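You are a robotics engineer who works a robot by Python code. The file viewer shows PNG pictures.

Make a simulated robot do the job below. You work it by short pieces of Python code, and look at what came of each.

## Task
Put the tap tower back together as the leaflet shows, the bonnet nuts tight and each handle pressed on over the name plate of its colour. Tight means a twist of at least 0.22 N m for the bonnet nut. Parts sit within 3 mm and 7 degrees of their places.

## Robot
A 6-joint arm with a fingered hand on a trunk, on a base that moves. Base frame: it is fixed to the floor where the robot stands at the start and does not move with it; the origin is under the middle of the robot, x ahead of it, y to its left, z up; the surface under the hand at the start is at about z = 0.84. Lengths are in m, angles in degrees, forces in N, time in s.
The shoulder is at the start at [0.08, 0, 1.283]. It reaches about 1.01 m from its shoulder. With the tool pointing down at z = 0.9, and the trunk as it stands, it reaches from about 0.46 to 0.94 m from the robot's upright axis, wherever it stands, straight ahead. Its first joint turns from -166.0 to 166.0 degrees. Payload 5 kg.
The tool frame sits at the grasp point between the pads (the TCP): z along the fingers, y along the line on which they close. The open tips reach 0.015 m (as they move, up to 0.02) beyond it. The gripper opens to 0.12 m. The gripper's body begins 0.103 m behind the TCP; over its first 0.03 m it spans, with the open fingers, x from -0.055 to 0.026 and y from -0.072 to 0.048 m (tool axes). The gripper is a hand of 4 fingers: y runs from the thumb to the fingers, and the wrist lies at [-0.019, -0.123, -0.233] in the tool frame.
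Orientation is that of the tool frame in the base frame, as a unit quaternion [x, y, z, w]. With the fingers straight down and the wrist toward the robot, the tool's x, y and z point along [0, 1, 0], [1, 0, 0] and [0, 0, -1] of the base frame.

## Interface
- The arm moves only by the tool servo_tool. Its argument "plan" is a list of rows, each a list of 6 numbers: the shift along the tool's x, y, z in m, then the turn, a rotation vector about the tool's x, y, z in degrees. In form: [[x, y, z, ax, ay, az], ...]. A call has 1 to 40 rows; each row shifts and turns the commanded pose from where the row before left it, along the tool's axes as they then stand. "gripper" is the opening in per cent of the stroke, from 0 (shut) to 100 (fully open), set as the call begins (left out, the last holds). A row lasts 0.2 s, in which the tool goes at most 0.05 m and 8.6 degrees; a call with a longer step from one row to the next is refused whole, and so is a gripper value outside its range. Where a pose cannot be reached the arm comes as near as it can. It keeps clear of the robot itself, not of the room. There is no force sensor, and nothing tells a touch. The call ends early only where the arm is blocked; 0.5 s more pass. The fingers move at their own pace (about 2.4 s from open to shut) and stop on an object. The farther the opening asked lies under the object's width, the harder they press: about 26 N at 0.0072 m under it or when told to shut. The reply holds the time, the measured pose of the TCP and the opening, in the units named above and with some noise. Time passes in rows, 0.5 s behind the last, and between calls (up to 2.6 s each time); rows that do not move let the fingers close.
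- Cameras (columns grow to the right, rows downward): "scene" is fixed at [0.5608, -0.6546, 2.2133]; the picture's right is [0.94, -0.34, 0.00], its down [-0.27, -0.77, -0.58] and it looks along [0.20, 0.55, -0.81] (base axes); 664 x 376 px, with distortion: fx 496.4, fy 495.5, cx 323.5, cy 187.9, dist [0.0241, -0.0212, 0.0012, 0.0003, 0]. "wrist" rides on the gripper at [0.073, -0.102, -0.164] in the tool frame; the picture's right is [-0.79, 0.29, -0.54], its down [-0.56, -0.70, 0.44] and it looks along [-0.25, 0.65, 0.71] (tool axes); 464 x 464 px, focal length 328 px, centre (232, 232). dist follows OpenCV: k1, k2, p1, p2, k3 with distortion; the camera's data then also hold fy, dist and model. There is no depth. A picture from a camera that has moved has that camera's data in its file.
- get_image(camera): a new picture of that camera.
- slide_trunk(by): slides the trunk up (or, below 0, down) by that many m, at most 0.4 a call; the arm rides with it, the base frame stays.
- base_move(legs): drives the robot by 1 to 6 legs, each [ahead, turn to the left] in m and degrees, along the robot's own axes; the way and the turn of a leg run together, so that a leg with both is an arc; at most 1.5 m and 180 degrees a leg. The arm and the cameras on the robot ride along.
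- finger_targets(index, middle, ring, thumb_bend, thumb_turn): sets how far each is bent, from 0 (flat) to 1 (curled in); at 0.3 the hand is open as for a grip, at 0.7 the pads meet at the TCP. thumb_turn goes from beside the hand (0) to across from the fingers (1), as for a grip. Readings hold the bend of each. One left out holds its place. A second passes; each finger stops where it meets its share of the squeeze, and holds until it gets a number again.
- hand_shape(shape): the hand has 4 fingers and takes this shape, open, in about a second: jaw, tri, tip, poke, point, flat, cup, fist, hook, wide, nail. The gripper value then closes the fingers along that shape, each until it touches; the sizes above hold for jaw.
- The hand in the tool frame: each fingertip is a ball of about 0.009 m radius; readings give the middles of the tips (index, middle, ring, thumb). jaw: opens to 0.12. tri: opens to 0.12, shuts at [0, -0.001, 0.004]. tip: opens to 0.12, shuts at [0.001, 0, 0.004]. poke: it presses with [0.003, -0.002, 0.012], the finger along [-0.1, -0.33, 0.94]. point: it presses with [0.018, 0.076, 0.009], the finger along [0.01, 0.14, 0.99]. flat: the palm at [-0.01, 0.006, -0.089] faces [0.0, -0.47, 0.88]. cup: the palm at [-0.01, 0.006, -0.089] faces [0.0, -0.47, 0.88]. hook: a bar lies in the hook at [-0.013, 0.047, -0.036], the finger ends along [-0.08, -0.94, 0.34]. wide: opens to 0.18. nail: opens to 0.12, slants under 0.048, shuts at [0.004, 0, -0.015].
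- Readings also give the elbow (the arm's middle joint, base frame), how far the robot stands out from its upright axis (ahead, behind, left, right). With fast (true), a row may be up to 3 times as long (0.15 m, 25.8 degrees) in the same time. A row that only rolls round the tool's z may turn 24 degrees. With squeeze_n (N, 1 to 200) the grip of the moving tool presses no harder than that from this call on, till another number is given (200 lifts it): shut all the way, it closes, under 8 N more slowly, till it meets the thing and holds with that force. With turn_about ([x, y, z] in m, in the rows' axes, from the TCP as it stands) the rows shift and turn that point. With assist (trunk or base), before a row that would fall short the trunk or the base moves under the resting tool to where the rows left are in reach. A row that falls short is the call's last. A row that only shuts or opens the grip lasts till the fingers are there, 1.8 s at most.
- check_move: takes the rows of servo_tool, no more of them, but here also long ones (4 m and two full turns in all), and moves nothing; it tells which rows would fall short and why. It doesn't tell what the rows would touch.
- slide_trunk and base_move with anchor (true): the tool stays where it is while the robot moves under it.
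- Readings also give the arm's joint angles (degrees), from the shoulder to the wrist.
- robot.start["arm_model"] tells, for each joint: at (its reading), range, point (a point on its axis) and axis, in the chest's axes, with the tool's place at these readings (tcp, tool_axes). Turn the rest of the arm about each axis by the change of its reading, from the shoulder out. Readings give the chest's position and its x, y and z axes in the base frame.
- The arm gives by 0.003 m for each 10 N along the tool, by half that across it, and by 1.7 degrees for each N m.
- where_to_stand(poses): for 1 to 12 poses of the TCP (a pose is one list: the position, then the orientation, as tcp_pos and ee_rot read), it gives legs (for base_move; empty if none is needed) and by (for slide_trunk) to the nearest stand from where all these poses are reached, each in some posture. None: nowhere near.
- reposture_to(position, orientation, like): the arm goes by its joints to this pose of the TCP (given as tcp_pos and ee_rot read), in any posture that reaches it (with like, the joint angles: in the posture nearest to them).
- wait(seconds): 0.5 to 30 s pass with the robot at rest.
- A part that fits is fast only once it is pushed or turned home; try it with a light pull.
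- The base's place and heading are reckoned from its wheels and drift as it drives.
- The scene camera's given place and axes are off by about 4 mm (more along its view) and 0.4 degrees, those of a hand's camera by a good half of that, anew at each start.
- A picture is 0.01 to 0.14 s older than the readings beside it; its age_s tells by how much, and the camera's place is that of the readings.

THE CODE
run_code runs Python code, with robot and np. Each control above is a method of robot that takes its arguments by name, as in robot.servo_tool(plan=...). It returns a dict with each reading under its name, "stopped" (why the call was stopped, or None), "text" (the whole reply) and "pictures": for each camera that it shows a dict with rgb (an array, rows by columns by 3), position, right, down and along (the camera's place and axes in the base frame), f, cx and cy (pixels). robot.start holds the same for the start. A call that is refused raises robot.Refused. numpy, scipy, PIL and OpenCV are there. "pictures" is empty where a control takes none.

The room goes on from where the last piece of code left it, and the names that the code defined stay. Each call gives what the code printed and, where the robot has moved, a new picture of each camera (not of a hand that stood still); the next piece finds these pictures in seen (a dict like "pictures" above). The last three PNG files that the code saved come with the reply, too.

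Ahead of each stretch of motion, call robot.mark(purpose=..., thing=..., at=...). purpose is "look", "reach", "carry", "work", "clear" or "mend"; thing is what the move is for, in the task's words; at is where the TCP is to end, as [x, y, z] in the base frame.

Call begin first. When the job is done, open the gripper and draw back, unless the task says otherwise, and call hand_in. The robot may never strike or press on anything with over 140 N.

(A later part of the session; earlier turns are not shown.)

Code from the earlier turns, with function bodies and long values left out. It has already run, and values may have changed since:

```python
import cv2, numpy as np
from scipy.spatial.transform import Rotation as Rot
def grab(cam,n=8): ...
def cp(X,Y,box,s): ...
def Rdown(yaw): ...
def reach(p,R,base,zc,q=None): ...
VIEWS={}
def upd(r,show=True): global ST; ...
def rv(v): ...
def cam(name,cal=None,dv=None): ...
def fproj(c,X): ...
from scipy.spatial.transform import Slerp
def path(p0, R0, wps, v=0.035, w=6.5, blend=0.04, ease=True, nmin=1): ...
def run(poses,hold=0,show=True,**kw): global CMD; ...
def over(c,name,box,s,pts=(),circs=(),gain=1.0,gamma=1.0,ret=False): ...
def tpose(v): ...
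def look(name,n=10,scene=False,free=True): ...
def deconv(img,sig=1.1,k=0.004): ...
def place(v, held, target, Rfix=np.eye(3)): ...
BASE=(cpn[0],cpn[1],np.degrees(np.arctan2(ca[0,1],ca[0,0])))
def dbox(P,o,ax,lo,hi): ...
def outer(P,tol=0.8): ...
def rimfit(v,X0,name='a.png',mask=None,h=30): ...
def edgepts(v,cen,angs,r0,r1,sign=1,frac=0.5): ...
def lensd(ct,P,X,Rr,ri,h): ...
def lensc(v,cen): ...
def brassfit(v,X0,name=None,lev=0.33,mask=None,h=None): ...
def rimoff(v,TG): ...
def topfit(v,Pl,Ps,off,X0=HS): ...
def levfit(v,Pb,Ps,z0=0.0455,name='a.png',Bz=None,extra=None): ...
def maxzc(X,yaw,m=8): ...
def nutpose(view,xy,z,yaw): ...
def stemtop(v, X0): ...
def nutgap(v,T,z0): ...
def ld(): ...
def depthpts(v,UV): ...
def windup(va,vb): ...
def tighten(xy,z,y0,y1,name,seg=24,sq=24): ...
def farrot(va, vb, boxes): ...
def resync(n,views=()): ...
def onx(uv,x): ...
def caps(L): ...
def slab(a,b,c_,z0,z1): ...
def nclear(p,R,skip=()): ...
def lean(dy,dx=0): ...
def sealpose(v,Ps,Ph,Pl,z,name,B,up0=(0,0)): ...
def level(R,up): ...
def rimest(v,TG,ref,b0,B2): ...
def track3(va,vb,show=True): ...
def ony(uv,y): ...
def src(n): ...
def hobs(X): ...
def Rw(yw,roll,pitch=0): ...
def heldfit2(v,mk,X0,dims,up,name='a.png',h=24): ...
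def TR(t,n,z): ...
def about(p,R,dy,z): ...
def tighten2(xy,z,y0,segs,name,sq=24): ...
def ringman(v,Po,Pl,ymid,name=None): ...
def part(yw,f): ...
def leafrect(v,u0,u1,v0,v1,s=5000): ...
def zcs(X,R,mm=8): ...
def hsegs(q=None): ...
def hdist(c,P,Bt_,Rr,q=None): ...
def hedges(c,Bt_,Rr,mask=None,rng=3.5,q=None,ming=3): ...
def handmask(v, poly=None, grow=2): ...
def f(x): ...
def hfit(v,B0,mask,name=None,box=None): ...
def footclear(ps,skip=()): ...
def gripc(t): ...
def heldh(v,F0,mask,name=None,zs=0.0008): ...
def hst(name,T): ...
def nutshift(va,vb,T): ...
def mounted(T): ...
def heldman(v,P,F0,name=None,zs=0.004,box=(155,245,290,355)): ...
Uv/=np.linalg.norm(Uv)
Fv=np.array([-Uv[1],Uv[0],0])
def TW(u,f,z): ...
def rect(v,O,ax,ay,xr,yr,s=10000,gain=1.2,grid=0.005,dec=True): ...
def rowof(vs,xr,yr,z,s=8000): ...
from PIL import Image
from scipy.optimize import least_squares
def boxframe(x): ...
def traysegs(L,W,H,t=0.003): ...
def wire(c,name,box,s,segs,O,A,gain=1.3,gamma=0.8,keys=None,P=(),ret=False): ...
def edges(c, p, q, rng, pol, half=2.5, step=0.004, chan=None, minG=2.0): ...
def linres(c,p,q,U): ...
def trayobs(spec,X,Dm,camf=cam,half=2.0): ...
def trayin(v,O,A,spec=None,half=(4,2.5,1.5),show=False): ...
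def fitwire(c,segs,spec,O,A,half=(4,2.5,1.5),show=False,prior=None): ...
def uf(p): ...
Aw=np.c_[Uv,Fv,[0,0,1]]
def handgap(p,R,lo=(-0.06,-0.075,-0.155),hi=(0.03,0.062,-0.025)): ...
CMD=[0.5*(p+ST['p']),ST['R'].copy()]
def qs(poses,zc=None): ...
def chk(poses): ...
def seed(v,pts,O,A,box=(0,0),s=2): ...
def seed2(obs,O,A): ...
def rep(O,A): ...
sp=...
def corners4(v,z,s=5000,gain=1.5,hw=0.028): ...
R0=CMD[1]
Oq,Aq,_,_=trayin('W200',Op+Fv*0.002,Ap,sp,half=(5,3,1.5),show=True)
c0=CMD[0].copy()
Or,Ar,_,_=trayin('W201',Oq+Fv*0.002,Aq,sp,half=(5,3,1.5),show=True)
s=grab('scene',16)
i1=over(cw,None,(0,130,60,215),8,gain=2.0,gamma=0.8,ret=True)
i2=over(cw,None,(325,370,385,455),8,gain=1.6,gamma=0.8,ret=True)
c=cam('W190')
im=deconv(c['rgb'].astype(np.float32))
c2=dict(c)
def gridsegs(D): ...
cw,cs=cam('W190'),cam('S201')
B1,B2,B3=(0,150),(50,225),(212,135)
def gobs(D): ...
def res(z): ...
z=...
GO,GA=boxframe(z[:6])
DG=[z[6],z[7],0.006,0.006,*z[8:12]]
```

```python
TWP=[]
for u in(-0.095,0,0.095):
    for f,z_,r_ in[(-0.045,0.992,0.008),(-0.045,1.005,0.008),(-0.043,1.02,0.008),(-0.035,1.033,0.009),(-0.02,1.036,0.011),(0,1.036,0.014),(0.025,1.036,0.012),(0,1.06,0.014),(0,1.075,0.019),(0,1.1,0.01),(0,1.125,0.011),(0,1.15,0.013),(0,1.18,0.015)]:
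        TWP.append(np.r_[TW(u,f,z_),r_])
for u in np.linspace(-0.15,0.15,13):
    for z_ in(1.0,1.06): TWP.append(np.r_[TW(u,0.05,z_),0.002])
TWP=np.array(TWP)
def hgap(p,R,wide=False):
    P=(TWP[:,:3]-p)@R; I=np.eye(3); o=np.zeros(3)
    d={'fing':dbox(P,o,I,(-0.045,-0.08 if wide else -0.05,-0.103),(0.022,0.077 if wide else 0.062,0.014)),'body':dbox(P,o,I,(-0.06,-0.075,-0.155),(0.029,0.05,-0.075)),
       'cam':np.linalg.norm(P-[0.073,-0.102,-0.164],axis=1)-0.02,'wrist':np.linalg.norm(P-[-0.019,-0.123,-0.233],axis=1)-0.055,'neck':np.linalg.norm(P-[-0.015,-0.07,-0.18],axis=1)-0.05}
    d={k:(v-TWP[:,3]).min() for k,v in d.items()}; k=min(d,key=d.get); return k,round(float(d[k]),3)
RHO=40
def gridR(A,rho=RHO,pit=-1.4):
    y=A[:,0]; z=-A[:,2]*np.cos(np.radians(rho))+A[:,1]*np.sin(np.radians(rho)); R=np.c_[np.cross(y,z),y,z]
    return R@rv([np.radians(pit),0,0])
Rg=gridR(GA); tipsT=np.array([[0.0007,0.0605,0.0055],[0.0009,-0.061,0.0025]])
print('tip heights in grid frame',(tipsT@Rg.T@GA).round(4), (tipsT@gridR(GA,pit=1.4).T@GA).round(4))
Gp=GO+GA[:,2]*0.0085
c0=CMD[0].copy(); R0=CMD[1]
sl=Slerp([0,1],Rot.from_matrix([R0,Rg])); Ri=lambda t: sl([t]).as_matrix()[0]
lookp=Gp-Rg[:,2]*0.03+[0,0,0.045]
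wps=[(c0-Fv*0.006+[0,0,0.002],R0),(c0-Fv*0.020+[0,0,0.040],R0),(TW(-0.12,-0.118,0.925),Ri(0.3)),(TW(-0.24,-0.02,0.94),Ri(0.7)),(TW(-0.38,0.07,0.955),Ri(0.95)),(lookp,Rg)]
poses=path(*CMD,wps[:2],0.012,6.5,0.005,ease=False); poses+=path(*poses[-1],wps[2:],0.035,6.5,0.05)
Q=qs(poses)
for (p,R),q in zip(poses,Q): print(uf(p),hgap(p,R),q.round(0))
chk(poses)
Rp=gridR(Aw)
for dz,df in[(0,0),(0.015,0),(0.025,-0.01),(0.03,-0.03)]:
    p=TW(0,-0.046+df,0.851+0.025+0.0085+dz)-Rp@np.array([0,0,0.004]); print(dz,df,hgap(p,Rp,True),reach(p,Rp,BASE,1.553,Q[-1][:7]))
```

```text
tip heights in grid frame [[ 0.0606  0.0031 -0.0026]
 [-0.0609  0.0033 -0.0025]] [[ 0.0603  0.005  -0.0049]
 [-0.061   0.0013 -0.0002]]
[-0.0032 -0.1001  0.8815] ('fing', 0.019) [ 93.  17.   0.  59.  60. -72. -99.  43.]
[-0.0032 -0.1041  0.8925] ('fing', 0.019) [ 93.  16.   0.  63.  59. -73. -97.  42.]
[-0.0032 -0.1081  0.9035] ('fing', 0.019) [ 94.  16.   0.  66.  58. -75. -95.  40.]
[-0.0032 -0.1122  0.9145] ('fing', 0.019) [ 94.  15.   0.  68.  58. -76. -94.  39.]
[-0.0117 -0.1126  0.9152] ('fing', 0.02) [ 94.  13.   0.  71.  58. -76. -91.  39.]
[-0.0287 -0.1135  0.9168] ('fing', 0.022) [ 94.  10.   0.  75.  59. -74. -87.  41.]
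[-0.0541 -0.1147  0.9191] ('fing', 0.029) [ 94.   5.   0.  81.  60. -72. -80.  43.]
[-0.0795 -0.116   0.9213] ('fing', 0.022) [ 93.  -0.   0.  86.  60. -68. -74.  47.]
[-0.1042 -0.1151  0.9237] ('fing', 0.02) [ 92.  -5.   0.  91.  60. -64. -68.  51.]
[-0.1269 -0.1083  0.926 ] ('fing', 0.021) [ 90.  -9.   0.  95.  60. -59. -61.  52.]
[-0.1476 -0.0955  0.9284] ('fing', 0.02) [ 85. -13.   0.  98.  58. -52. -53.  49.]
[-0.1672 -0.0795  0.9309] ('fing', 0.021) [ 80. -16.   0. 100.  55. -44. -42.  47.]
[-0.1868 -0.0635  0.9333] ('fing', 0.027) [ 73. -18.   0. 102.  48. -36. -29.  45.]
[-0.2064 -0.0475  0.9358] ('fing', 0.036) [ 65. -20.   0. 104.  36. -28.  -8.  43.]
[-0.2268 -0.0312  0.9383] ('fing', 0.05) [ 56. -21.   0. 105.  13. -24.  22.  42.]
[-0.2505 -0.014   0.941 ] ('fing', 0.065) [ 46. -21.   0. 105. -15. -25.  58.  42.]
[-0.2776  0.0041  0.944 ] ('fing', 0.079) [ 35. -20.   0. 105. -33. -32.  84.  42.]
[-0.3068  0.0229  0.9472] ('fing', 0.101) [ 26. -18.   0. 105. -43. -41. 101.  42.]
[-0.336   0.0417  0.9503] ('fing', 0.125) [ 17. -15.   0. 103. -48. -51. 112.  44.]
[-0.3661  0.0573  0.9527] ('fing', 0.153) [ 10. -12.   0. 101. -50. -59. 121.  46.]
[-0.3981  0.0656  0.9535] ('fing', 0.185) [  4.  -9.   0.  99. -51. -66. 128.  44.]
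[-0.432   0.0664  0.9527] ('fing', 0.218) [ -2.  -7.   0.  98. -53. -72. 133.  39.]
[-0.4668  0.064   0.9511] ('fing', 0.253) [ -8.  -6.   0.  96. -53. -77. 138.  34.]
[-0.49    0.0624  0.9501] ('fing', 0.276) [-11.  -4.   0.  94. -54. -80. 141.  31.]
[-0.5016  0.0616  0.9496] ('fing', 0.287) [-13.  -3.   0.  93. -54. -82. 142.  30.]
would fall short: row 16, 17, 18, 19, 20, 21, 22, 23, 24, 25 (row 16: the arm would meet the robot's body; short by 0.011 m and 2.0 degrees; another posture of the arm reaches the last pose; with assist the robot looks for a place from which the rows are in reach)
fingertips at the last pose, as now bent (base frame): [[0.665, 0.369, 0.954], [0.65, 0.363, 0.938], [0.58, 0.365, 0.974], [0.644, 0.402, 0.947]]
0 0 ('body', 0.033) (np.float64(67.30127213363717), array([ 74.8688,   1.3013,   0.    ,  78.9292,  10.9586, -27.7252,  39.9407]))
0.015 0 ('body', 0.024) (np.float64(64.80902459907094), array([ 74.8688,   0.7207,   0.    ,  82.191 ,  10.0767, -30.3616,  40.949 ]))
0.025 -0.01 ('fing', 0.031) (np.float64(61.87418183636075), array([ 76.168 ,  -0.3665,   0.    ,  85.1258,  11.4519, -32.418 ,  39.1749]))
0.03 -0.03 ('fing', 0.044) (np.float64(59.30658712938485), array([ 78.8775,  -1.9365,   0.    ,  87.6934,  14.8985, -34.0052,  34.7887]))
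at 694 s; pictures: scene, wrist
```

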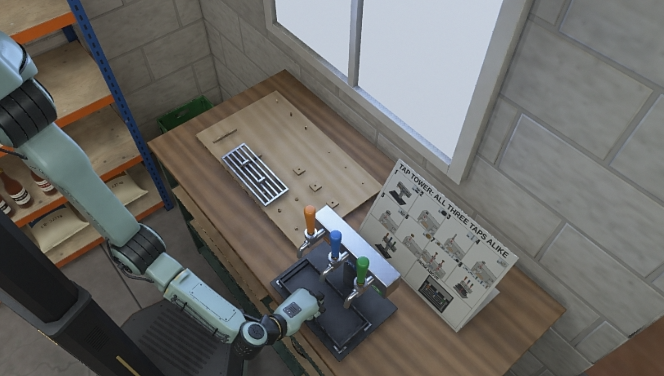

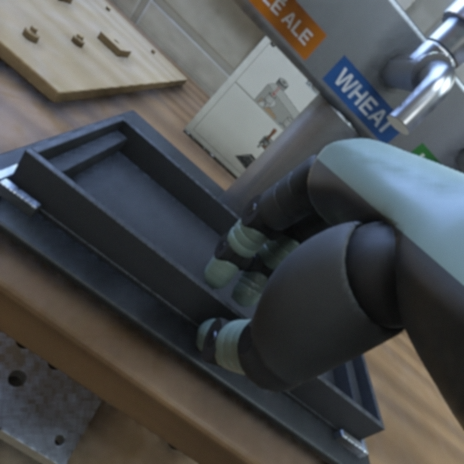

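```python
def Rtilt(yaw,tilt): return rv(Uv*np.radians(tilt))@Rdown(yaw)
print(Rtilt(-68.6,40)[:,2],Rp[:,2])
wps=[(c0-Fv*0.006+[0,0,0.002],R0),(c0-Fv*0.020+[0,0,0.040],R0),(TW(-0.14,-0.116,0.925),Rtilt(10,20)),(TW(-0.245,-0.02,0.94),Rtilt(-25,20)),(TW(-0.39,0.085,0.955),Rtilt(-60,34)),(lookp,Rg)]
poses=path(*CMD,wps[:2],0.012,6.5,0.005,ease=False); poses+=path(*poses[-1],wps[2:],0.033,6.5,0.05)
Q=qs(poses)
for (p,R),q in zip(poses,Q): print(uf(p),hgap(p,R),q.round(0))
chk(poses); P1=poses
# later carry of the grid
pk_=Gp-Rg@np.array([0,0,0.004])
hov=TW(0,-0.046,0.851+0.025+0.0085+0.02)-Rp@np.array([0,0,0.004])
cw_=[(pk_,Rg),(pk_+[0,0,0.05],Rp),(TW(-0.33,0.06,0.935),Rp),(TW(-0.20,-0.045,0.925),Rp),(TW(-0.11,-0.07,0.915),Rp),(hov,Rp)]
p2=path(*poses[-1],cw_,0.03,6.5,0.04)
Q=qs(poses+p2)[len(poses):]
for (p,R),q in zip(p2,Q): print(uf(p),hgap(p,R,True),q.round(0))
chk(poses[::3]+poses[-1:]+p2)
```

```text
[ 0.5984  0.2346 -0.766 ] [ 0.6072  0.2118 -0.7658]
[-0.0032 -0.1001  0.8815] ('fing', 0.019) [ 93.  17.   0.  59.  60. -72. -99.  43.]
[-0.0032 -0.1041  0.8925] ('fing', 0.019) [ 93.  16.   0.  63.  59. -73. -97.  42.]
[-0.0032 -0.1081  0.9035] ('fing', 0.019) [ 94.  16.   0.  66.  58. -75. -95.  40.]
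[-0.0032 -0.1122  0.9145] ('fing', 0.019) [ 94.  15.   0.  68.  58. -76. -94.  39.]
[-0.0141 -0.1125  0.9153] ('fing', 0.019) [ 94.  13.   0.  71.  58. -76. -92.  39.]
[-0.0358 -0.1131  0.917 ] ('fing', 0.019) [ 94.   9.   0.  77.  57. -75. -87.  40.]
[-0.0683 -0.114   0.9195] ('fing', 0.02) [ 92.   3.   0.  84.  56. -73. -82.  42.]
[-0.1006 -0.1146  0.922 ] ('fing', 0.019) [ 91.  -2.   0.  91.  55. -71. -77.  44.]
[-0.1295 -0.1105  0.9246] ('fing', 0.02) [ 88.  -7.   0.  96.  54. -67. -71.  48.]
[-0.1541 -0.1003  0.9272] ('fing', 0.018) [ 84. -11.   0. 100.  51. -61. -62.  47.]
[-0.1746 -0.0844  0.9299] ('fing', 0.015) [ 78. -14.   0. 104.  46. -53. -51.  43.]
[-0.1939 -0.0667  0.9327] ('fing', 0.023) [ 70. -16.   0. 106.  37. -46. -35.  41.]
[-0.2132 -0.0491  0.9355] ('fing', 0.037) [ 62. -18.   0. 108.  24. -40. -15.  39.]
[-0.2331 -0.0314  0.9382] ('body', 0.054) [ 53. -18.   0. 109.   6. -38.   9.  38.]
[-0.2549 -0.0137  0.9409] ('fing', 0.068) [ 44. -17.   0. 109. -10. -40.  32.  38.]
[-0.2785  0.0042  0.9435] ('fing', 0.078) [ 36. -17.   0. 109. -22. -43.  52.  38.]
[-0.3032  0.0221  0.946 ] ('fing', 0.093) [ 28. -15.   0. 108. -32. -47.  70.  39.]
[-0.328   0.0401  0.9486] ('fing', 0.112) [ 21. -13.   0. 106. -38. -53.  84.  41.]
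[-0.3528  0.058   0.9511] ('fing', 0.134) [ 15. -10.   0. 103. -43. -60.  96.  44.]
[-0.3788  0.0717  0.953 ] ('fing', 0.161) [  9.  -7.   0. 101. -46. -66. 107.  46.]
[-0.4071  0.0774  0.9535] ('fing', 0.192) [  4.  -6.   0.  99. -48. -70. 116.  45.]
[-0.4378  0.075   0.9527] ('fing', 0.224) [ -2.  -5.   0.  97. -50. -74. 125.  41.]
[-0.4697  0.0683  0.9511] ('fing', 0.256) [ -7.  -5.   0.  96. -52. -78. 134.  37.]
[-0.4909  0.0638  0.9501] ('fing', 0.277) [-11.  -4.   0.  94. -53. -80. 140.  32.]
[-0.5016  0.0616  0.9496] ('fing', 0.287) [-13.  -3.   0.  93. -54. -82. 142.  30.]
every row is in reach
fingertips at the last pose, as now bent (base frame): [[0.665, 0.369, 0.954], [0.649, 0.363, 0.938], [0.579, 0.365, 0.974], [0.643, 0.401, 0.947]]
[-0.5015  0.0642  0.9403] ('fing', 0.273) [-13.  -3.   0.  91. -54. -80. 144.  28.]
[-0.5014  0.0694  0.9219] ('fing', 0.273) [-12.  -2.   0.  87. -54. -78. 146.  26.]
[-0.5013  0.0767  0.8983] ('fing', 0.275) [-12.  -0.   0.  81. -55. -75. 149.  23.]
[-0.5012  0.0796  0.9061] ('fing', 0.274) [-12.   0.   0.  82. -54. -77. 146.  26.]
[-0.4962  0.0791  0.9296] ('fing', 0.269) [-11.  -0.   0.  88. -53. -80. 139.  33.]
[-0.4737  0.0765  0.9357] ('fing', 0.246) [ -8.  -2.   0.  91. -52. -78. 136.  36.]
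[-0.4451  0.0732  0.9356] ('fing', 0.218) [ -4.  -4.   0.  93. -52. -75. 133.  39.]
[-0.4165  0.0699  0.9354] ('fing', 0.189) [  1.  -6.   0.  95. -51. -72. 131.  41.]
[-0.3879  0.0666  0.9353] ('fing', 0.16) [  5.  -7.   0.  96. -50. -68. 128.  44.]
[-0.3594  0.063   0.9351] ('fing', 0.132) [ 10.  -8.   0.  97. -49. -64. 124.  48.]
[-0.3328  0.0551  0.9345] ('fing', 0.106) [ 15. -10.   0.  98. -48. -61. 121.  49.]
[-0.3084  0.0419  0.9333] ('fing', 0.085) [ 19. -12.   0. 100. -46. -57. 117.  47.]
[-0.2858  0.0243  0.9316] ('fing', 0.071) [ 24. -14.   0. 101. -44. -53. 114.  46.]
[-0.2635  0.0063  0.9299] ('fing', 0.066) [ 29. -16.   0. 103. -42. -49. 110.  44.]
[-0.2411 -0.0118  0.9282] ('fing', 0.063) [ 35. -17.   0. 104. -38. -45. 104.  43.]
[-0.2185 -0.0293  0.9264] ('fing', 0.041) [ 42. -18.   0. 104. -34. -41.  97.  43.]
[-0.1941 -0.0434  0.9241] ('fing', 0.023) [ 48. -18.   0. 104. -27. -37.  88.  43.]
[-0.1679 -0.0538  0.9214] ('fing', 0.022) [ 55. -18.   0. 103. -20. -34.  79.  44.]
[-0.1404 -0.0614  0.9184] ('fing', 0.03) [ 60. -16.   0. 101. -12. -33.  69.  46.]
[-0.1126 -0.0653  0.9157] ('fing', 0.035) [ 65. -13.   0.  98.  -5. -32.  60.  49.]
[-0.0847 -0.0645  0.9133] ('fing', 0.035) [ 69. -10.   0.  95.   0. -32.  53.  52.]
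[-0.0565 -0.0596  0.9114] ('body', 0.032) [ 71.  -7.   0.  92.   4. -32.  49.  55.]
[-0.0283 -0.0541  0.9095] ('body', 0.027) [ 73.  -3.   0.  88.   7. -32.  45.  59.]
[-0.0095 -0.0504  0.9082] ('body', 0.024) [ 74.  -1.   0.  85.   9. -31.  42.  62.]
[-0.0001 -0.0486  0.9076] ('body', 0.023) [ 75.   1.   0.  83.  10. -31.  41.  64.]
every row is in reach
fingertips at the last pose, as now bent (base frame): [[0.748, -0.137, 0.91], [0.732, -0.144, 0.895], [0.664, -0.141, 0.935], [0.725, -0.105, 0.903]]
at 694 s; pictures: scene, wrist
```

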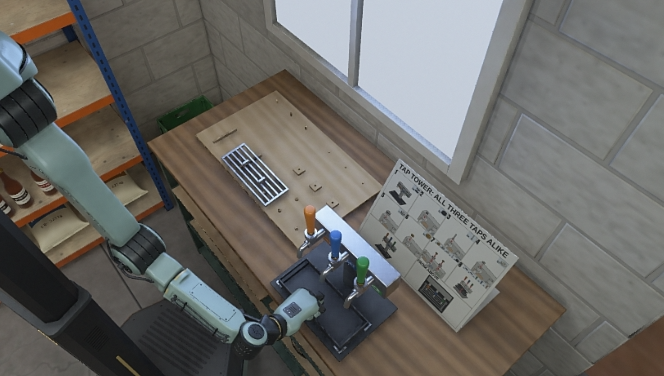

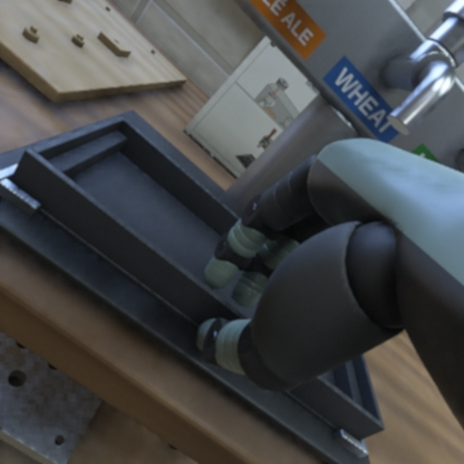

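```python
robot.mark(purpose='clear',thing='drip tray',at=P1[3][0].tolist())
r=run(P1[:4])
w=look('202',scene=True,free=False)
Os,As,_,_=trayin('W202',Or,Ar,{'topF':([(0.03,0.55)],1),'inB':([(0.02,0.40)],1),'inL':([(0.15,0.9)],1),'vFL':([(0.3,0.85)],0),'botF':([(0.15,0.5)],0)},half=(3,1.5),show=False); rep(Os,As)
assert np.linalg.norm((Os-Or)[:2])<0.006
robot.mark(purpose='reach',thing='grid',at=lookp.tolist())
r=run(P1[4:])
assert 'short' not in r['text']
r=upd(robot.hand_shape(shape='tip')); print(r['fingertips'])
w=look('203',scene=True,free=False)
wire(cam('W203'),'b.png',(0,0,464,464),2,gridsegs(DG),GO,GA,gain=1.2,gamma=0.9)
Image.fromarray(np.clip(w['rgb']*1.2,0,255).astype(np.uint8)).resize((928,928),Image.LANCZOS).save('c.png')
```

```text
t 695.0 stop None tcp [ 0.6694 -0.146   0.9132] yaw 26.5 z [ 0.3412  0.0997 -0.9347] w 0.0177 q [94.6, 15.5, 0.0, 67.1, 58.4, -76.4, -94.3] zc 1.5525
  rows 4 meas-cmd mm [ 1.5 -1.7 -1.3] deg [ 0.37 -0.1   0.36] tips [0.0123, 0.0172, 0.0052] [0.0002, -0.0196, 0.0041]
  look 202 fused-cmd [ 1.2 -1.2 -2.2] cam-tcp [-0.5  1.  -1.9]
W202 tray O [ 0.7376 -0.1165  0.8439] yaw 21.01 right end up 0.30 back up 2.13
 tips in tray frame (mm; y from front wall middle) [[-10.8, -2.6, 70.9], [13.0, 0.2, 72.8], [4.5, -36.8, 61.0]]
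[-0.0036 -0.0372  0.8439] yaw 21.01 right end up 0.30 back up 2.13 [[-0.1379, -0.0903, 0.8412], [-0.1372, 0.0179, 0.8452], [0.1299, -0.0922, 0.8426], [0.1306, 0.016, 0.8466]]
Traceback (most recent call last):
  File "code330", line 5, in <module>
    assert np.linalg.norm((Os-Or)[:2])<0.006
           ^^^^^^^^^^^^^^^^^^^^^^^^^^^^^^^^^
AssertionError
at 695 s; pictures: scene, wrist, a.png
```

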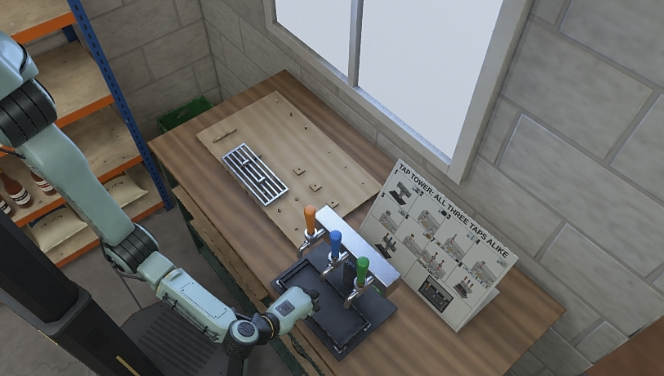

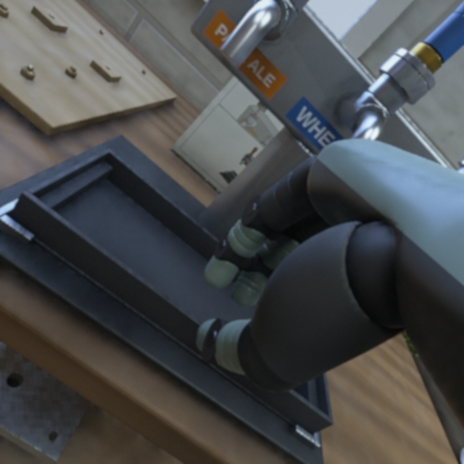

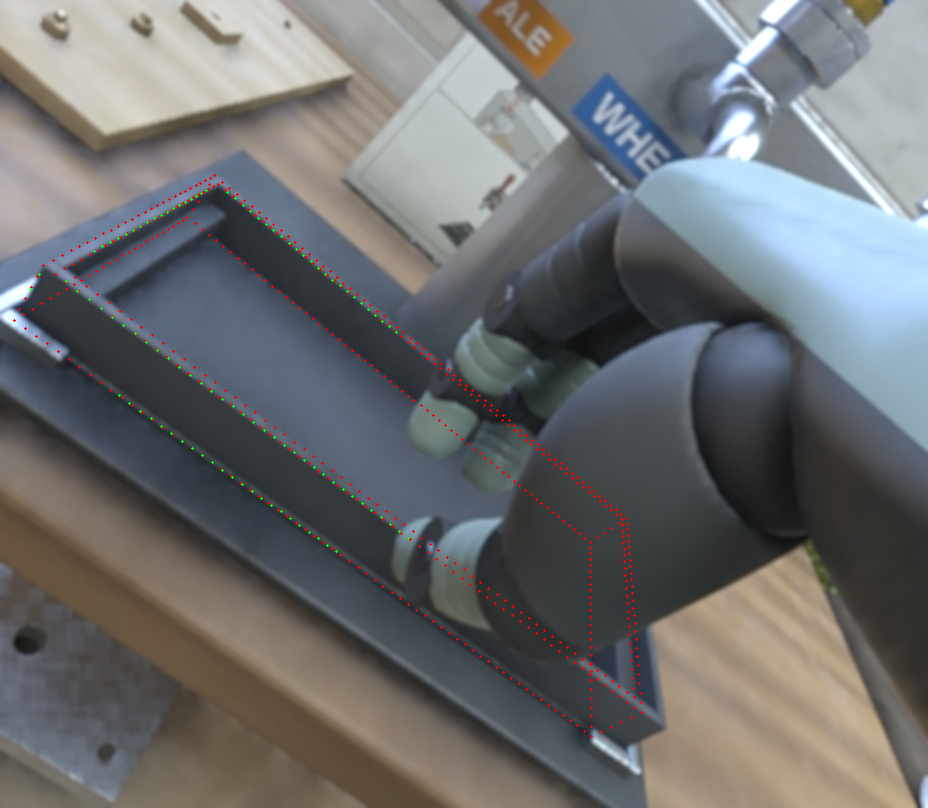

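```python
Os,As,_,_=trayin('W202',Or,Ar,{'topF':([(0.03,0.45),(0.88,0.97)],1),'inB':([(0.02,0.40)],1),'inL':([(0.15,0.9)],1),'vFL':([(0.4,0.85)],0),'vFR':([(0.4,0.85)],0),'topR':([(0.04,0.3)],0),'inR':([(0.05,0.3)],-1)},half=(3,1.5),show=False); rep(Os,As)
assert np.linalg.norm((Os-Or)[:2])<0.003
robot.mark(purpose='reach',thing='grid',at=lookp.tolist())
r=run(P1[4:])
assert 'short' not in r['text']
r=upd(robot.hand_shape(shape='tip')); print(r['fingertips'])
w=look('203',scene=True,free=False)
wire(cam('W203'),'b.png',(0,0,464,464),2,gridsegs(DG),GO,GA,gain=1.2,gamma=0.9)
Image.fromarray(np.clip(w['rgb']*1.2,0,255).astype(np.uint8)).resize((928,928),Image.LANCZOS).save('c.png')
```

```text
W202 tray O [ 0.7293 -0.123   0.8507] yaw 21.73 right end up -0.09 back up 0.15
 tips in tray frame (mm; y from front wall middle) [[-14.9, 5.2, 62.1], [8.9, 7.7, 64.3], [0.0, -28.8, 51.1]]
[-0.0007 -0.0473  0.8507] yaw 21.73 right end up -0.09 back up 0.15 [[-0.1343, -0.1022, 0.8507], [-0.1349, 0.0061, 0.851], [0.1335, -0.1007, 0.8503], [0.1329, 0.0076, 0.8506]]
t 699.9 stop None tcp [0.6471 0.3818 0.9501] yaw -70.3 z [ 0.6553  0.2435 -0.715 ] w 0.0177 q [-13.4, -3.7, 0.0, 93.8, -54.1, -81.5, 142.8] zc 1.5525
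  rows 21 meas-cmd mm [-0.7 -1.3  0.5] deg [-0.01 -0.44  0.16] tips [0.0123, 0.0172, 0.0052] [0.0002, -0.0196, 0.0041]
t 700.8 stop None tcp [0.6471 0.3818 0.95  ] yaw -70.3 z [ 0.6526  0.2432 -0.7176] w 0.1143 q [-13.3, -3.8, 0.0, 93.8, -54.0, -81.5, 142.6] zc 1.5528
[[0.0011, 0.0664, 0.0044], [-0.0117, -0.0044, -0.0541], [-0.0338, -0.0077, -0.0667], [-0.0001, -0.0678, 0.0035]]
  look 203 fused-cmd [-1.2 -1.4  0.5] cam-tcp [-0.9 -0.2  0.2]
at 701 s; pictures: scene, wrist, a.png, b.png, c.png
```

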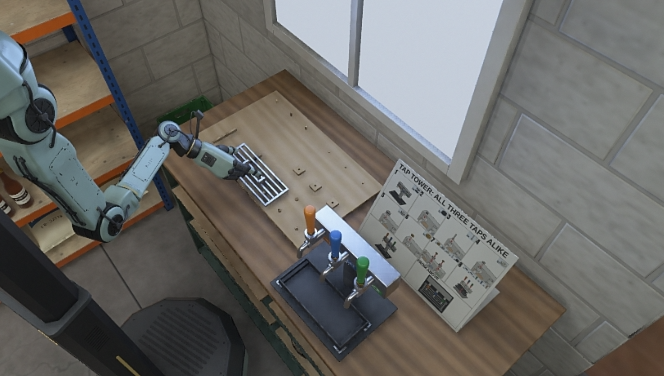

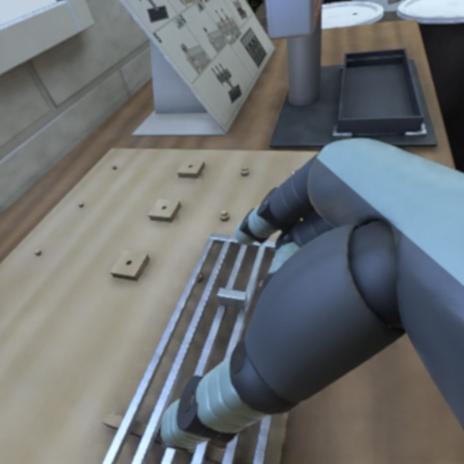

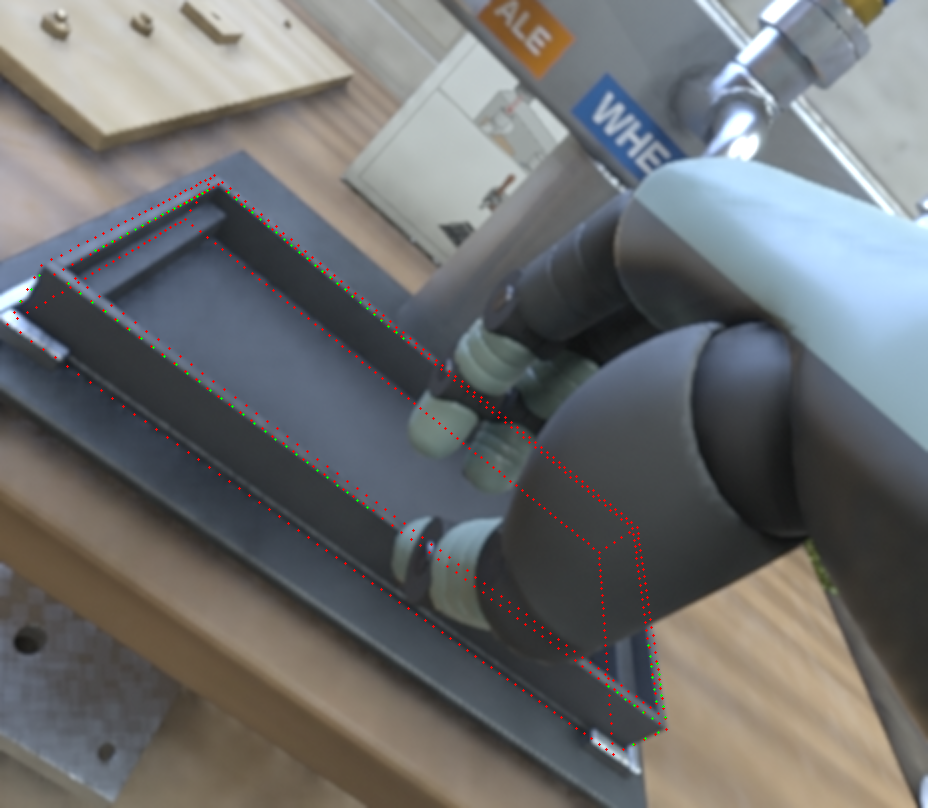

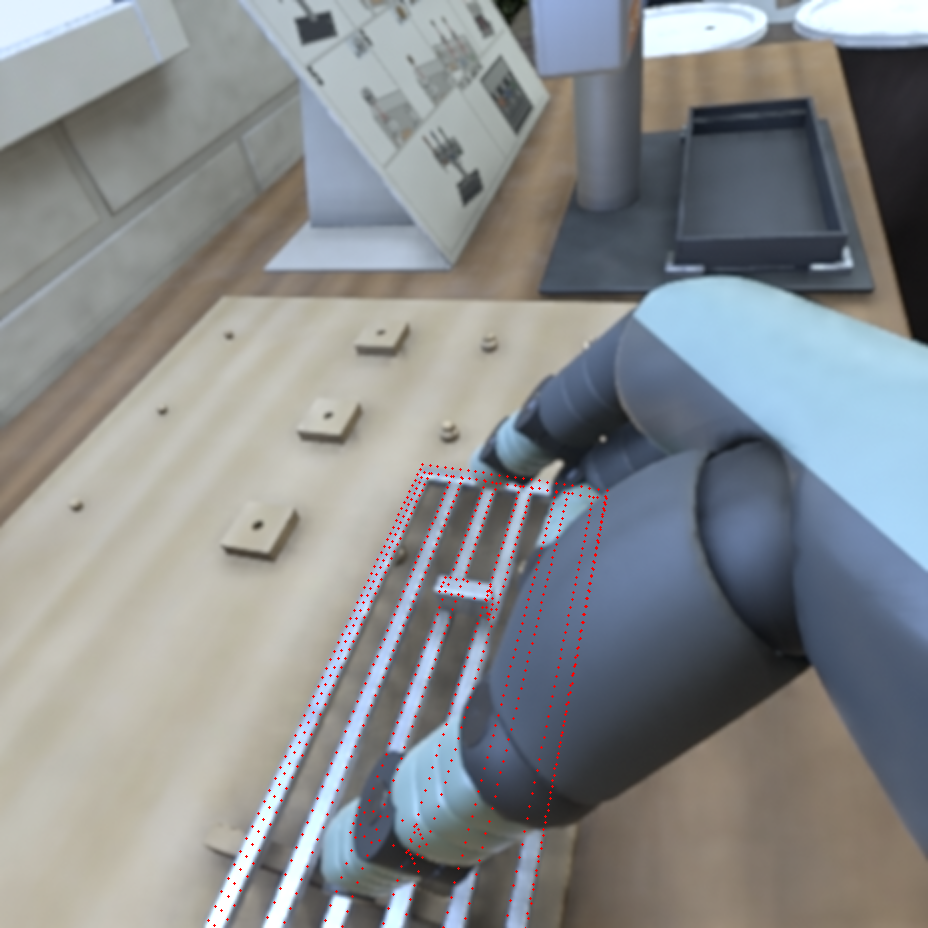

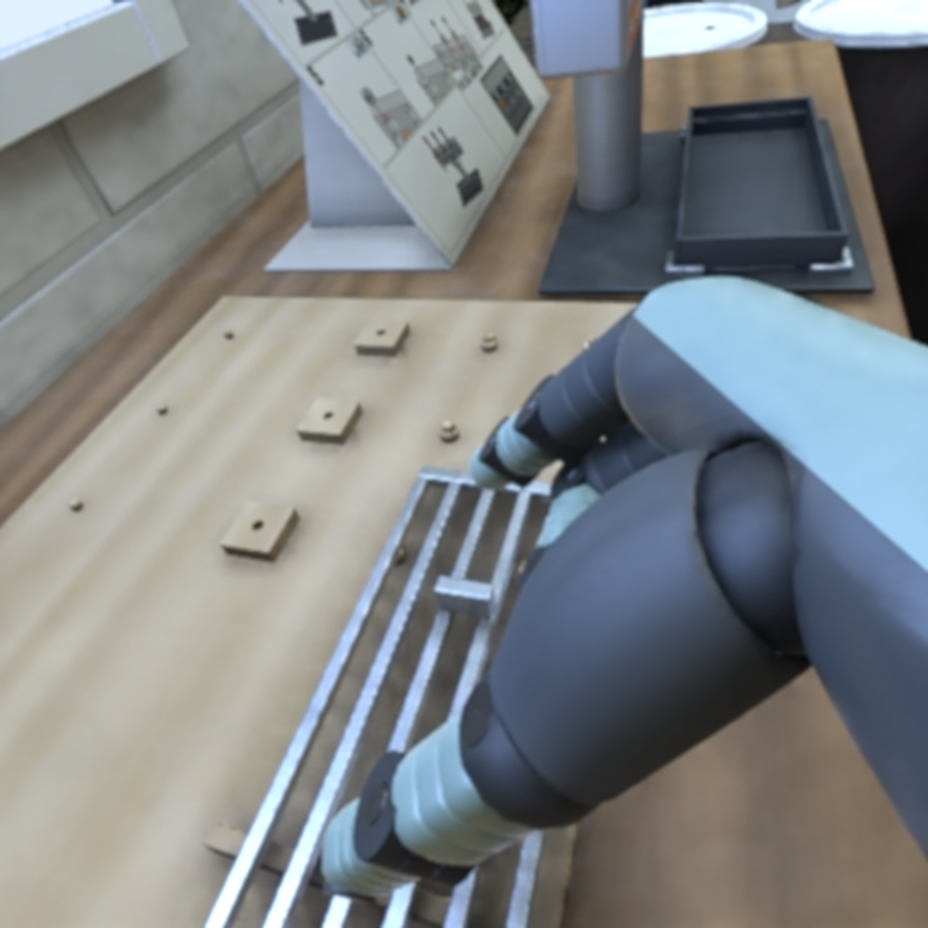

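```python
c=cam('W203'); c3=dict(c); c3['rgb']=deconv(c['rgb'].astype(np.float32))
wire(c3,'a.png',(185,222,285,322),9,gridsegs(DG),GO,GA,gain=1.0,gamma=1.0)
wire(c3,'b.png',(95,384,295,464),5,gridsegs(DG),GO,GA,gain=1.0,gamma=1.0)
Image.fromarray(np.vstack([rect(v,GO,GA[:,0],GA[:,1],(-0.14,0.14),(-0.06,0.06),s=3500,gain=1.0,grid=0.01) for v in('W203','W190')])).save('c.png')
```

```text
at 701 s; pictures: a.png, b.png, c.png
```

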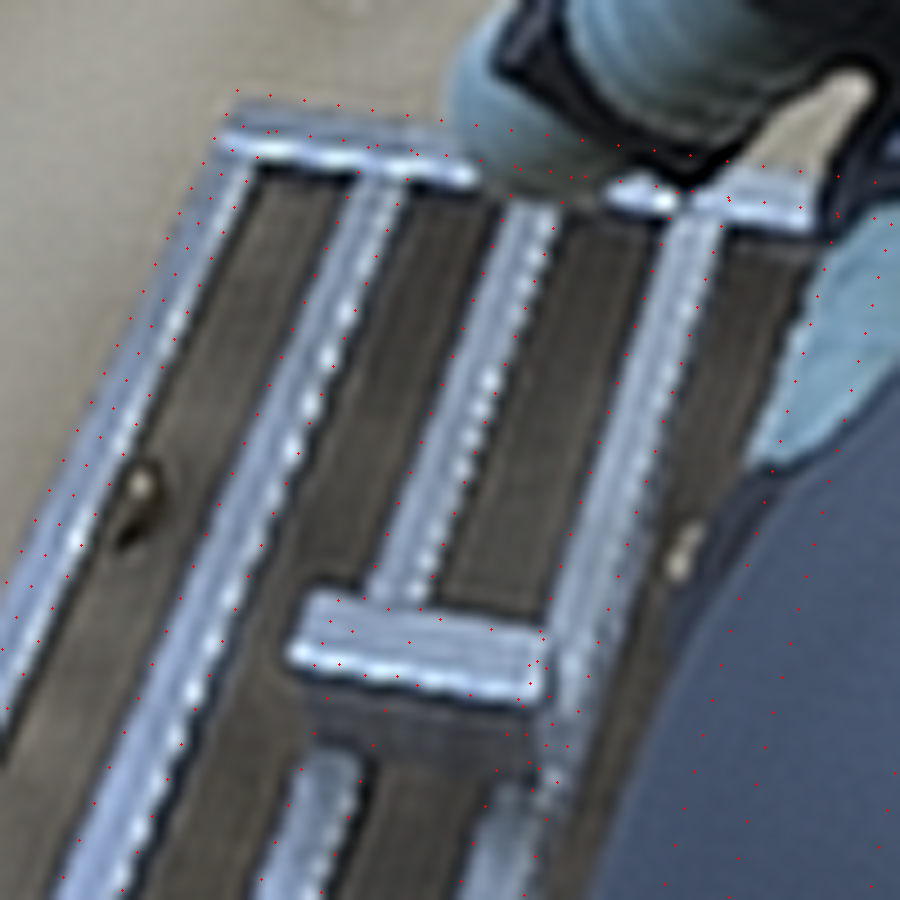

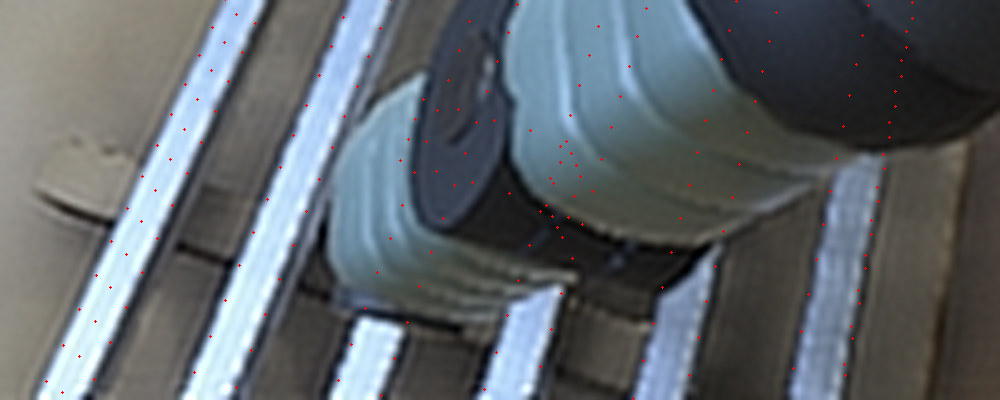

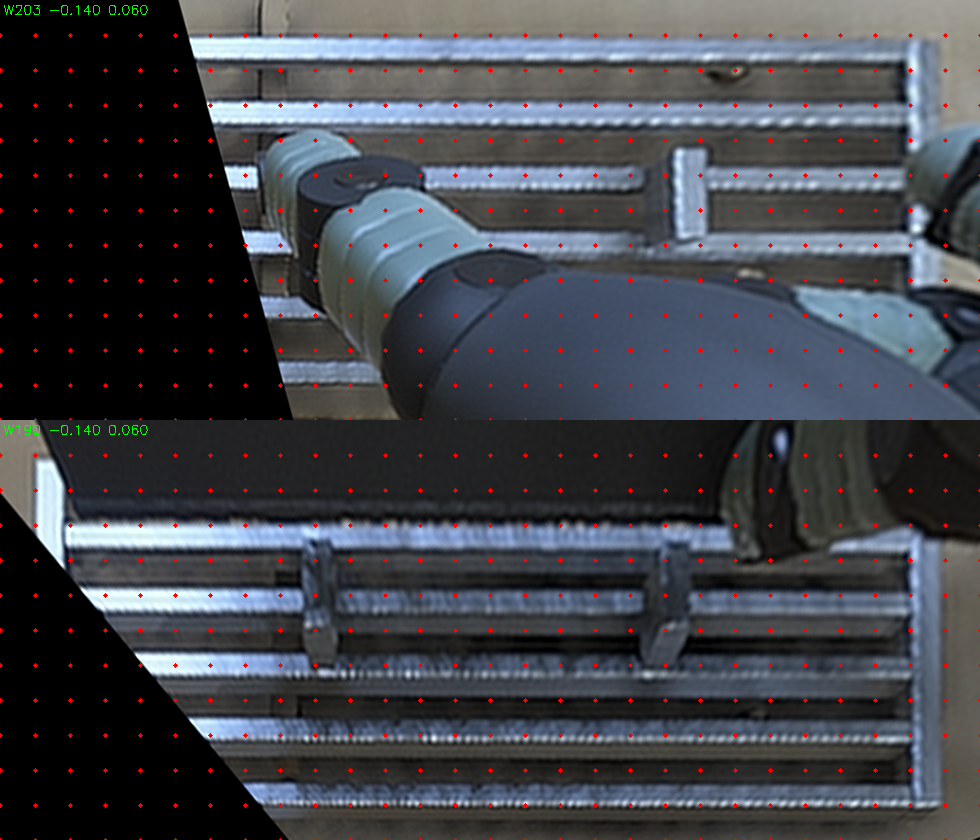

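```python
c3=cam('W203'); B4=(185,222)
def gobs2(D):
    L,W,bw,bh,d,tt,tl,th=D; a,b=L/2,W/2
    return gobs(D)+[(c3,(d+tt/2,tl/2,th),cp(310,590,B4,9),1.5),(c3,(d-tt/2,tl/2,th),cp(285,664,B4,9),1.5),(c3,(d+tt/2,-tl/2,th),cp(547,630,B4,9),1),(c3,(d-tt/2,-tl/2,th),cp(540,703,B4,9),1.5),
                    (c3,(d-tt/2,tl/2,0),cp(315,738,B4,9),1),(c3,(a,b,0),cp(232,100,B4,9),1.5),(c3,(a-0.008,b-bw,0),cp(255,163,B4,9),1)]
cw=cam('W190'); cs=cam('S201')
S=gridsegs(DG)
SPG3={'f5':([(0.28,0.95)],-1),'f4':([(0.27,0.95)],-1),'b4':([(0.27,0.95)],1),'b3':([(0.5,0.65),(0.8,0.92)],1),'f3':([(0.5,0.65),(0.8,0.92)],-1),'b2':([(0.55,0.65),(0.8,0.95)],1),'b0':([(0.3,0.38)],1),'topF':([(0.32,0.39)],-1),'topB':([(0.22,0.5)],1)}
SPG0={'b0':([(0.3,0.95)],-1),'b1':([(0.25,0.95)],-1),'b2':([(0.17,0.27),(0.38,0.6)],-1),'b3':([(0.1,0.27),(0.38,0.62)],-1),'topF':([(0.3,0.95)],1),'f1':([(0.25,0.95)],1),'f2':([(0.17,0.27)],1),'f3':([(0.1,0.27),(0.38,0.62)],1),'f4':([(0.05,0.27),(0.38,0.62)],1)}
def gedges(c,spec,O,A,D,half=1.6):
    S=gridsegs(D); out=[]
    for k,(rng,pol) in spec.items():
        p,q=[O+A@e for e in S[k]]
        # polarity from geometry: the bar's top is the bright side
        side=-1 if k[0]=='b' or k=='topB' else 1
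        u0,u1,u2=fproj(c,np.array([0.5*(p+q),0.5*(p+q)+0.001*(q-p),0.5*(p+q)+side*0.001*A[:,1]])); d=u1-u0; pl=np.sign(np.array([d[1],-d[0]])@(u2-u0))
        out.append((c,k,edges(c,p,q,rng,pl,half=half,step=0.006,chan=(-0.3,0,1.0))))
    return out
zg=np.r_[z[:12],0.006,np.zeros(6)]
for it in range(2):
    O,A=boxframe(zg[:6]); D=[zg[6],zg[7],zg[12],0.007,*zg[8:12]]
    EB=gedges(c3,SPG3,O,A,D)+gedges(cw,SPG0,O+zg[13:16],A,D)
    def res(z,show=False):
        O,A=boxframe(z[:6]); D=[z[6],z[7],z[12],0.007,*z[8:12]]; S=gridsegs(D)
        sh=lambda c: z[13:16] if c is cw else (z[16:19] if c is cs else np.zeros(3))
        out=[(fproj(c,O+sh(c)+A@np.array(P))[0]-uv)*w/0.7 for c,P,uv,w in gobs2(D)]
        if show: print(np.round(np.array(out)*0.7,1).tolist())
        for c,k,U in EB:
            e=linres(c,O+sh(c)+A@S[k][0],O+sh(c)+A@S[k][1],U); out.append(e/0.4/np.sqrt(max(1,len(e)/4)))
            if show and len(e): print(k,len(e),e.mean().round(2),e.std().round(2))
        return np.concatenate(out+[z[13:]/0.001])
    zg=least_squares(res,zg,x_scale=[1e-3]*3+[1]*3+[1e-3]*13,loss='soft_l1').x
res(zg,True); print(zg.round(4))
GO,GA=boxframe(zg[:6]); DG=[zg[6],zg[7],zg[12],0.007,*zg[8:12]]
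print('right up, back up',np.degrees(np.arcsin(GA[2,:2])),[(GO+GA@np.array([i*DG[0]/2,j*DG[1]/2,0]))[2].round(4) for i in(-1,1) for j in(-1,1)])
c3d=dict(c3); c3d['rgb']=deconv(c3['rgb'].astype(np.float32))
wire(c3d,'a.png',(185,222,285,322),9,gridsegs(DG),GO,GA,gain=1.0,gamma=1.0)
```

```text
[[-1.5, 0.5], [-1.6, 0.3], [0.6, -0.7], [-0.1, 0.9], [-2.5, 0.6], [-2.1, 1.4], [0.7, 0.6], [1.1, 0.4], [0.4, 0.8], [-2.8, 0.9], [-2.8, 0.5], [0.1, -0.3], [0.3, -0.5], [-0.1, -0.5], [0.3, 0.4], [-0.0, -0.2], [-0.2, -0.3], [0.3, 0.3], [-0.4, 0.5], [0.9, -0.2], [-0.2, 0.0], [-0.3, -2.4], [1.4, 0.3], [2.6, 0.5], [2.5, -0.6], [0.1, 0.5], [-2.3, 0.1], [0.6, 2.0], [0.2, 0.3], [0.4, -0.9]]
f5 27 0.1 0.12
f4 27 0.01 0.19
b4 27 -0.01 0.08
b3 10 -0.09 0.08
f3 10 0.03 0.09
b2 10 0.08 0.13
b0 2 0.09 0.12
topF 2 -0.21 0.04
topB 12 0.03 0.1
b0 25 0.13 0.22
b1 28 0.13 0.28
b2 13 0.01 0.25
b3 15 -0.15 0.13
topF 27 0.02 0.05
f1 28 0.12 0.11
f2 4 -0.04 0.12
f3 15 0.11 0.14
f4 18 0.13 0.12
[ 0.6681  0.3909  0.8737  3.525   2.1347 20.4456  0.2581  0.099   0.0475  0.0079  0.0219  0.0158  0.006  -0.0006  0.0003 -0.     -0.0002 -0.0003 -0.0002]
right up, back up [-2.1334  3.5242] [np.float64(0.8754), np.float64(0.8815), np.float64(0.8658), np.float64(0.8719)]
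at 701 s; pictures: a.png
```

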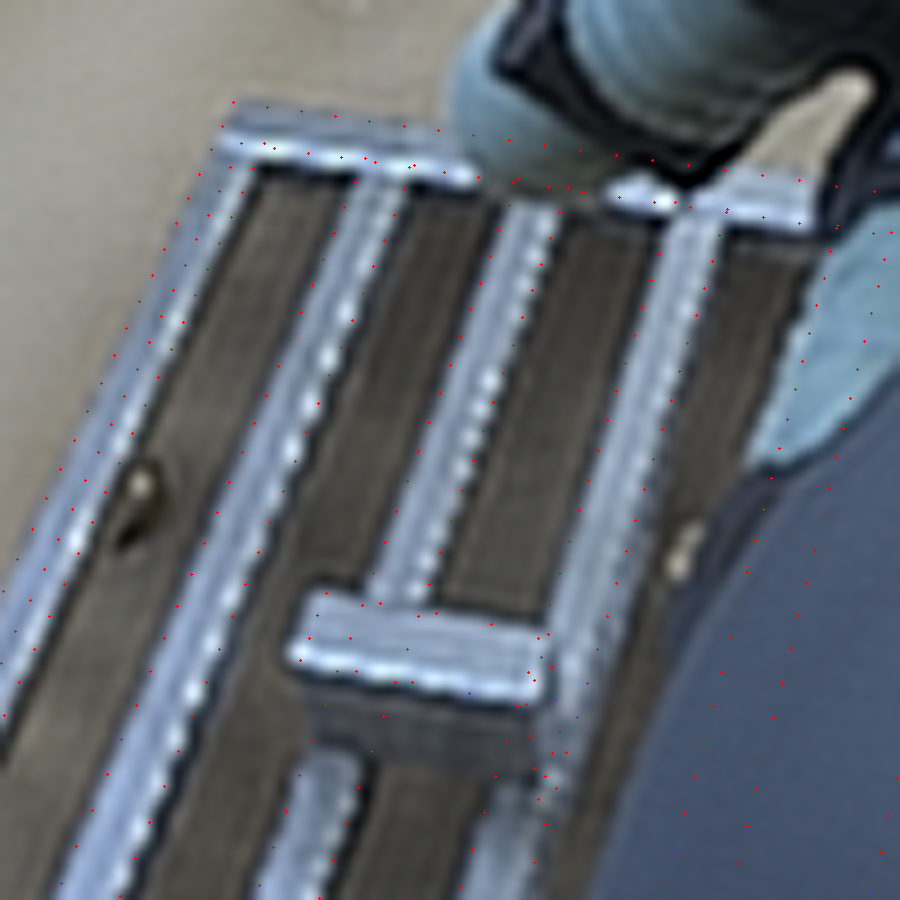

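```python
DG=[0.258,0.098,0.006,0.007,0.0475,0.008,0.0245,0.013]
Rg=gridR(GA,pit=-0.9)
Rfix=Rg@tpose('W203')[1].T
hm=np.array([0.0005,-0.0006,0.004])
tp,tR=place('W203',hm,GO+GA[:,2]*0.0085,Rfix)
print(tp,np.degrees(Rot.from_matrix(Rfix).as_rotvec()))
robot.mark(purpose='reach',thing='grid',at=tp.tolist())
poses=path(*CMD,[(tp+GA[:,2]*0.025,tR),(tp,tR)],0.014,3,0.012)
rr=chk(poses); assert 'every row' in rr['text']
r=run(poses)
w=look('204',scene=True,free=False)
p,R=tpose('W204'); tips=np.array(r['fingertips'])
print('tips in grid frame',(1000*((p+tips@R.T-GO)@GA)).round(1).tolist())
wire(cam('W204'),'b.png',(0,0,464,464),2,gridsegs(DG),GO,GA,gain=1.2,gamma=0.9)
Image.fromarray(np.clip(w['rgb']*1.2,0,255).astype(np.uint8)).resize((928,928),Image.LANCZOS).save('c.png')
```

```text
[0.6662 0.3901 0.8841] [0.4674 0.8824 0.2279]
every row is in reach
fingertips at the last pose, as now bent (base frame): [[0.692, 0.327, 0.88], [0.622, 0.376, 0.915], [0.598, 0.372, 0.91], [0.645, 0.453, 0.884]]
t 702.7 stop None tcp [0.666  0.3888 0.8848] yaw -69.9 z [ 0.6399  0.2579 -0.7239] w 0.1143 q [-11.0, 0.4, 0.0, 78.8, -54.6, -72.9, 150.0] zc 1.5528
  rows 7 meas-cmd mm [-0.2 -1.3  0.7] deg [ 0.31 -0.24  0.34] tips [0.0001, 0.0689, 0.0028] [0.0002, -0.07, 0.002]
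  look 204 fused-cmd [-0.3 -0.9  0.4] cam-tcp [-0.2  0.8 -0.5]
tips in grid frame [[69.3, -0.6, 9.4], [-4.2, -46.3, 45.0], [-8.0, -70.7, 40.3], [-69.6, 0.0, 9.3]]
at 703 s; pictures: scene, wrist, b.png, c.png
```

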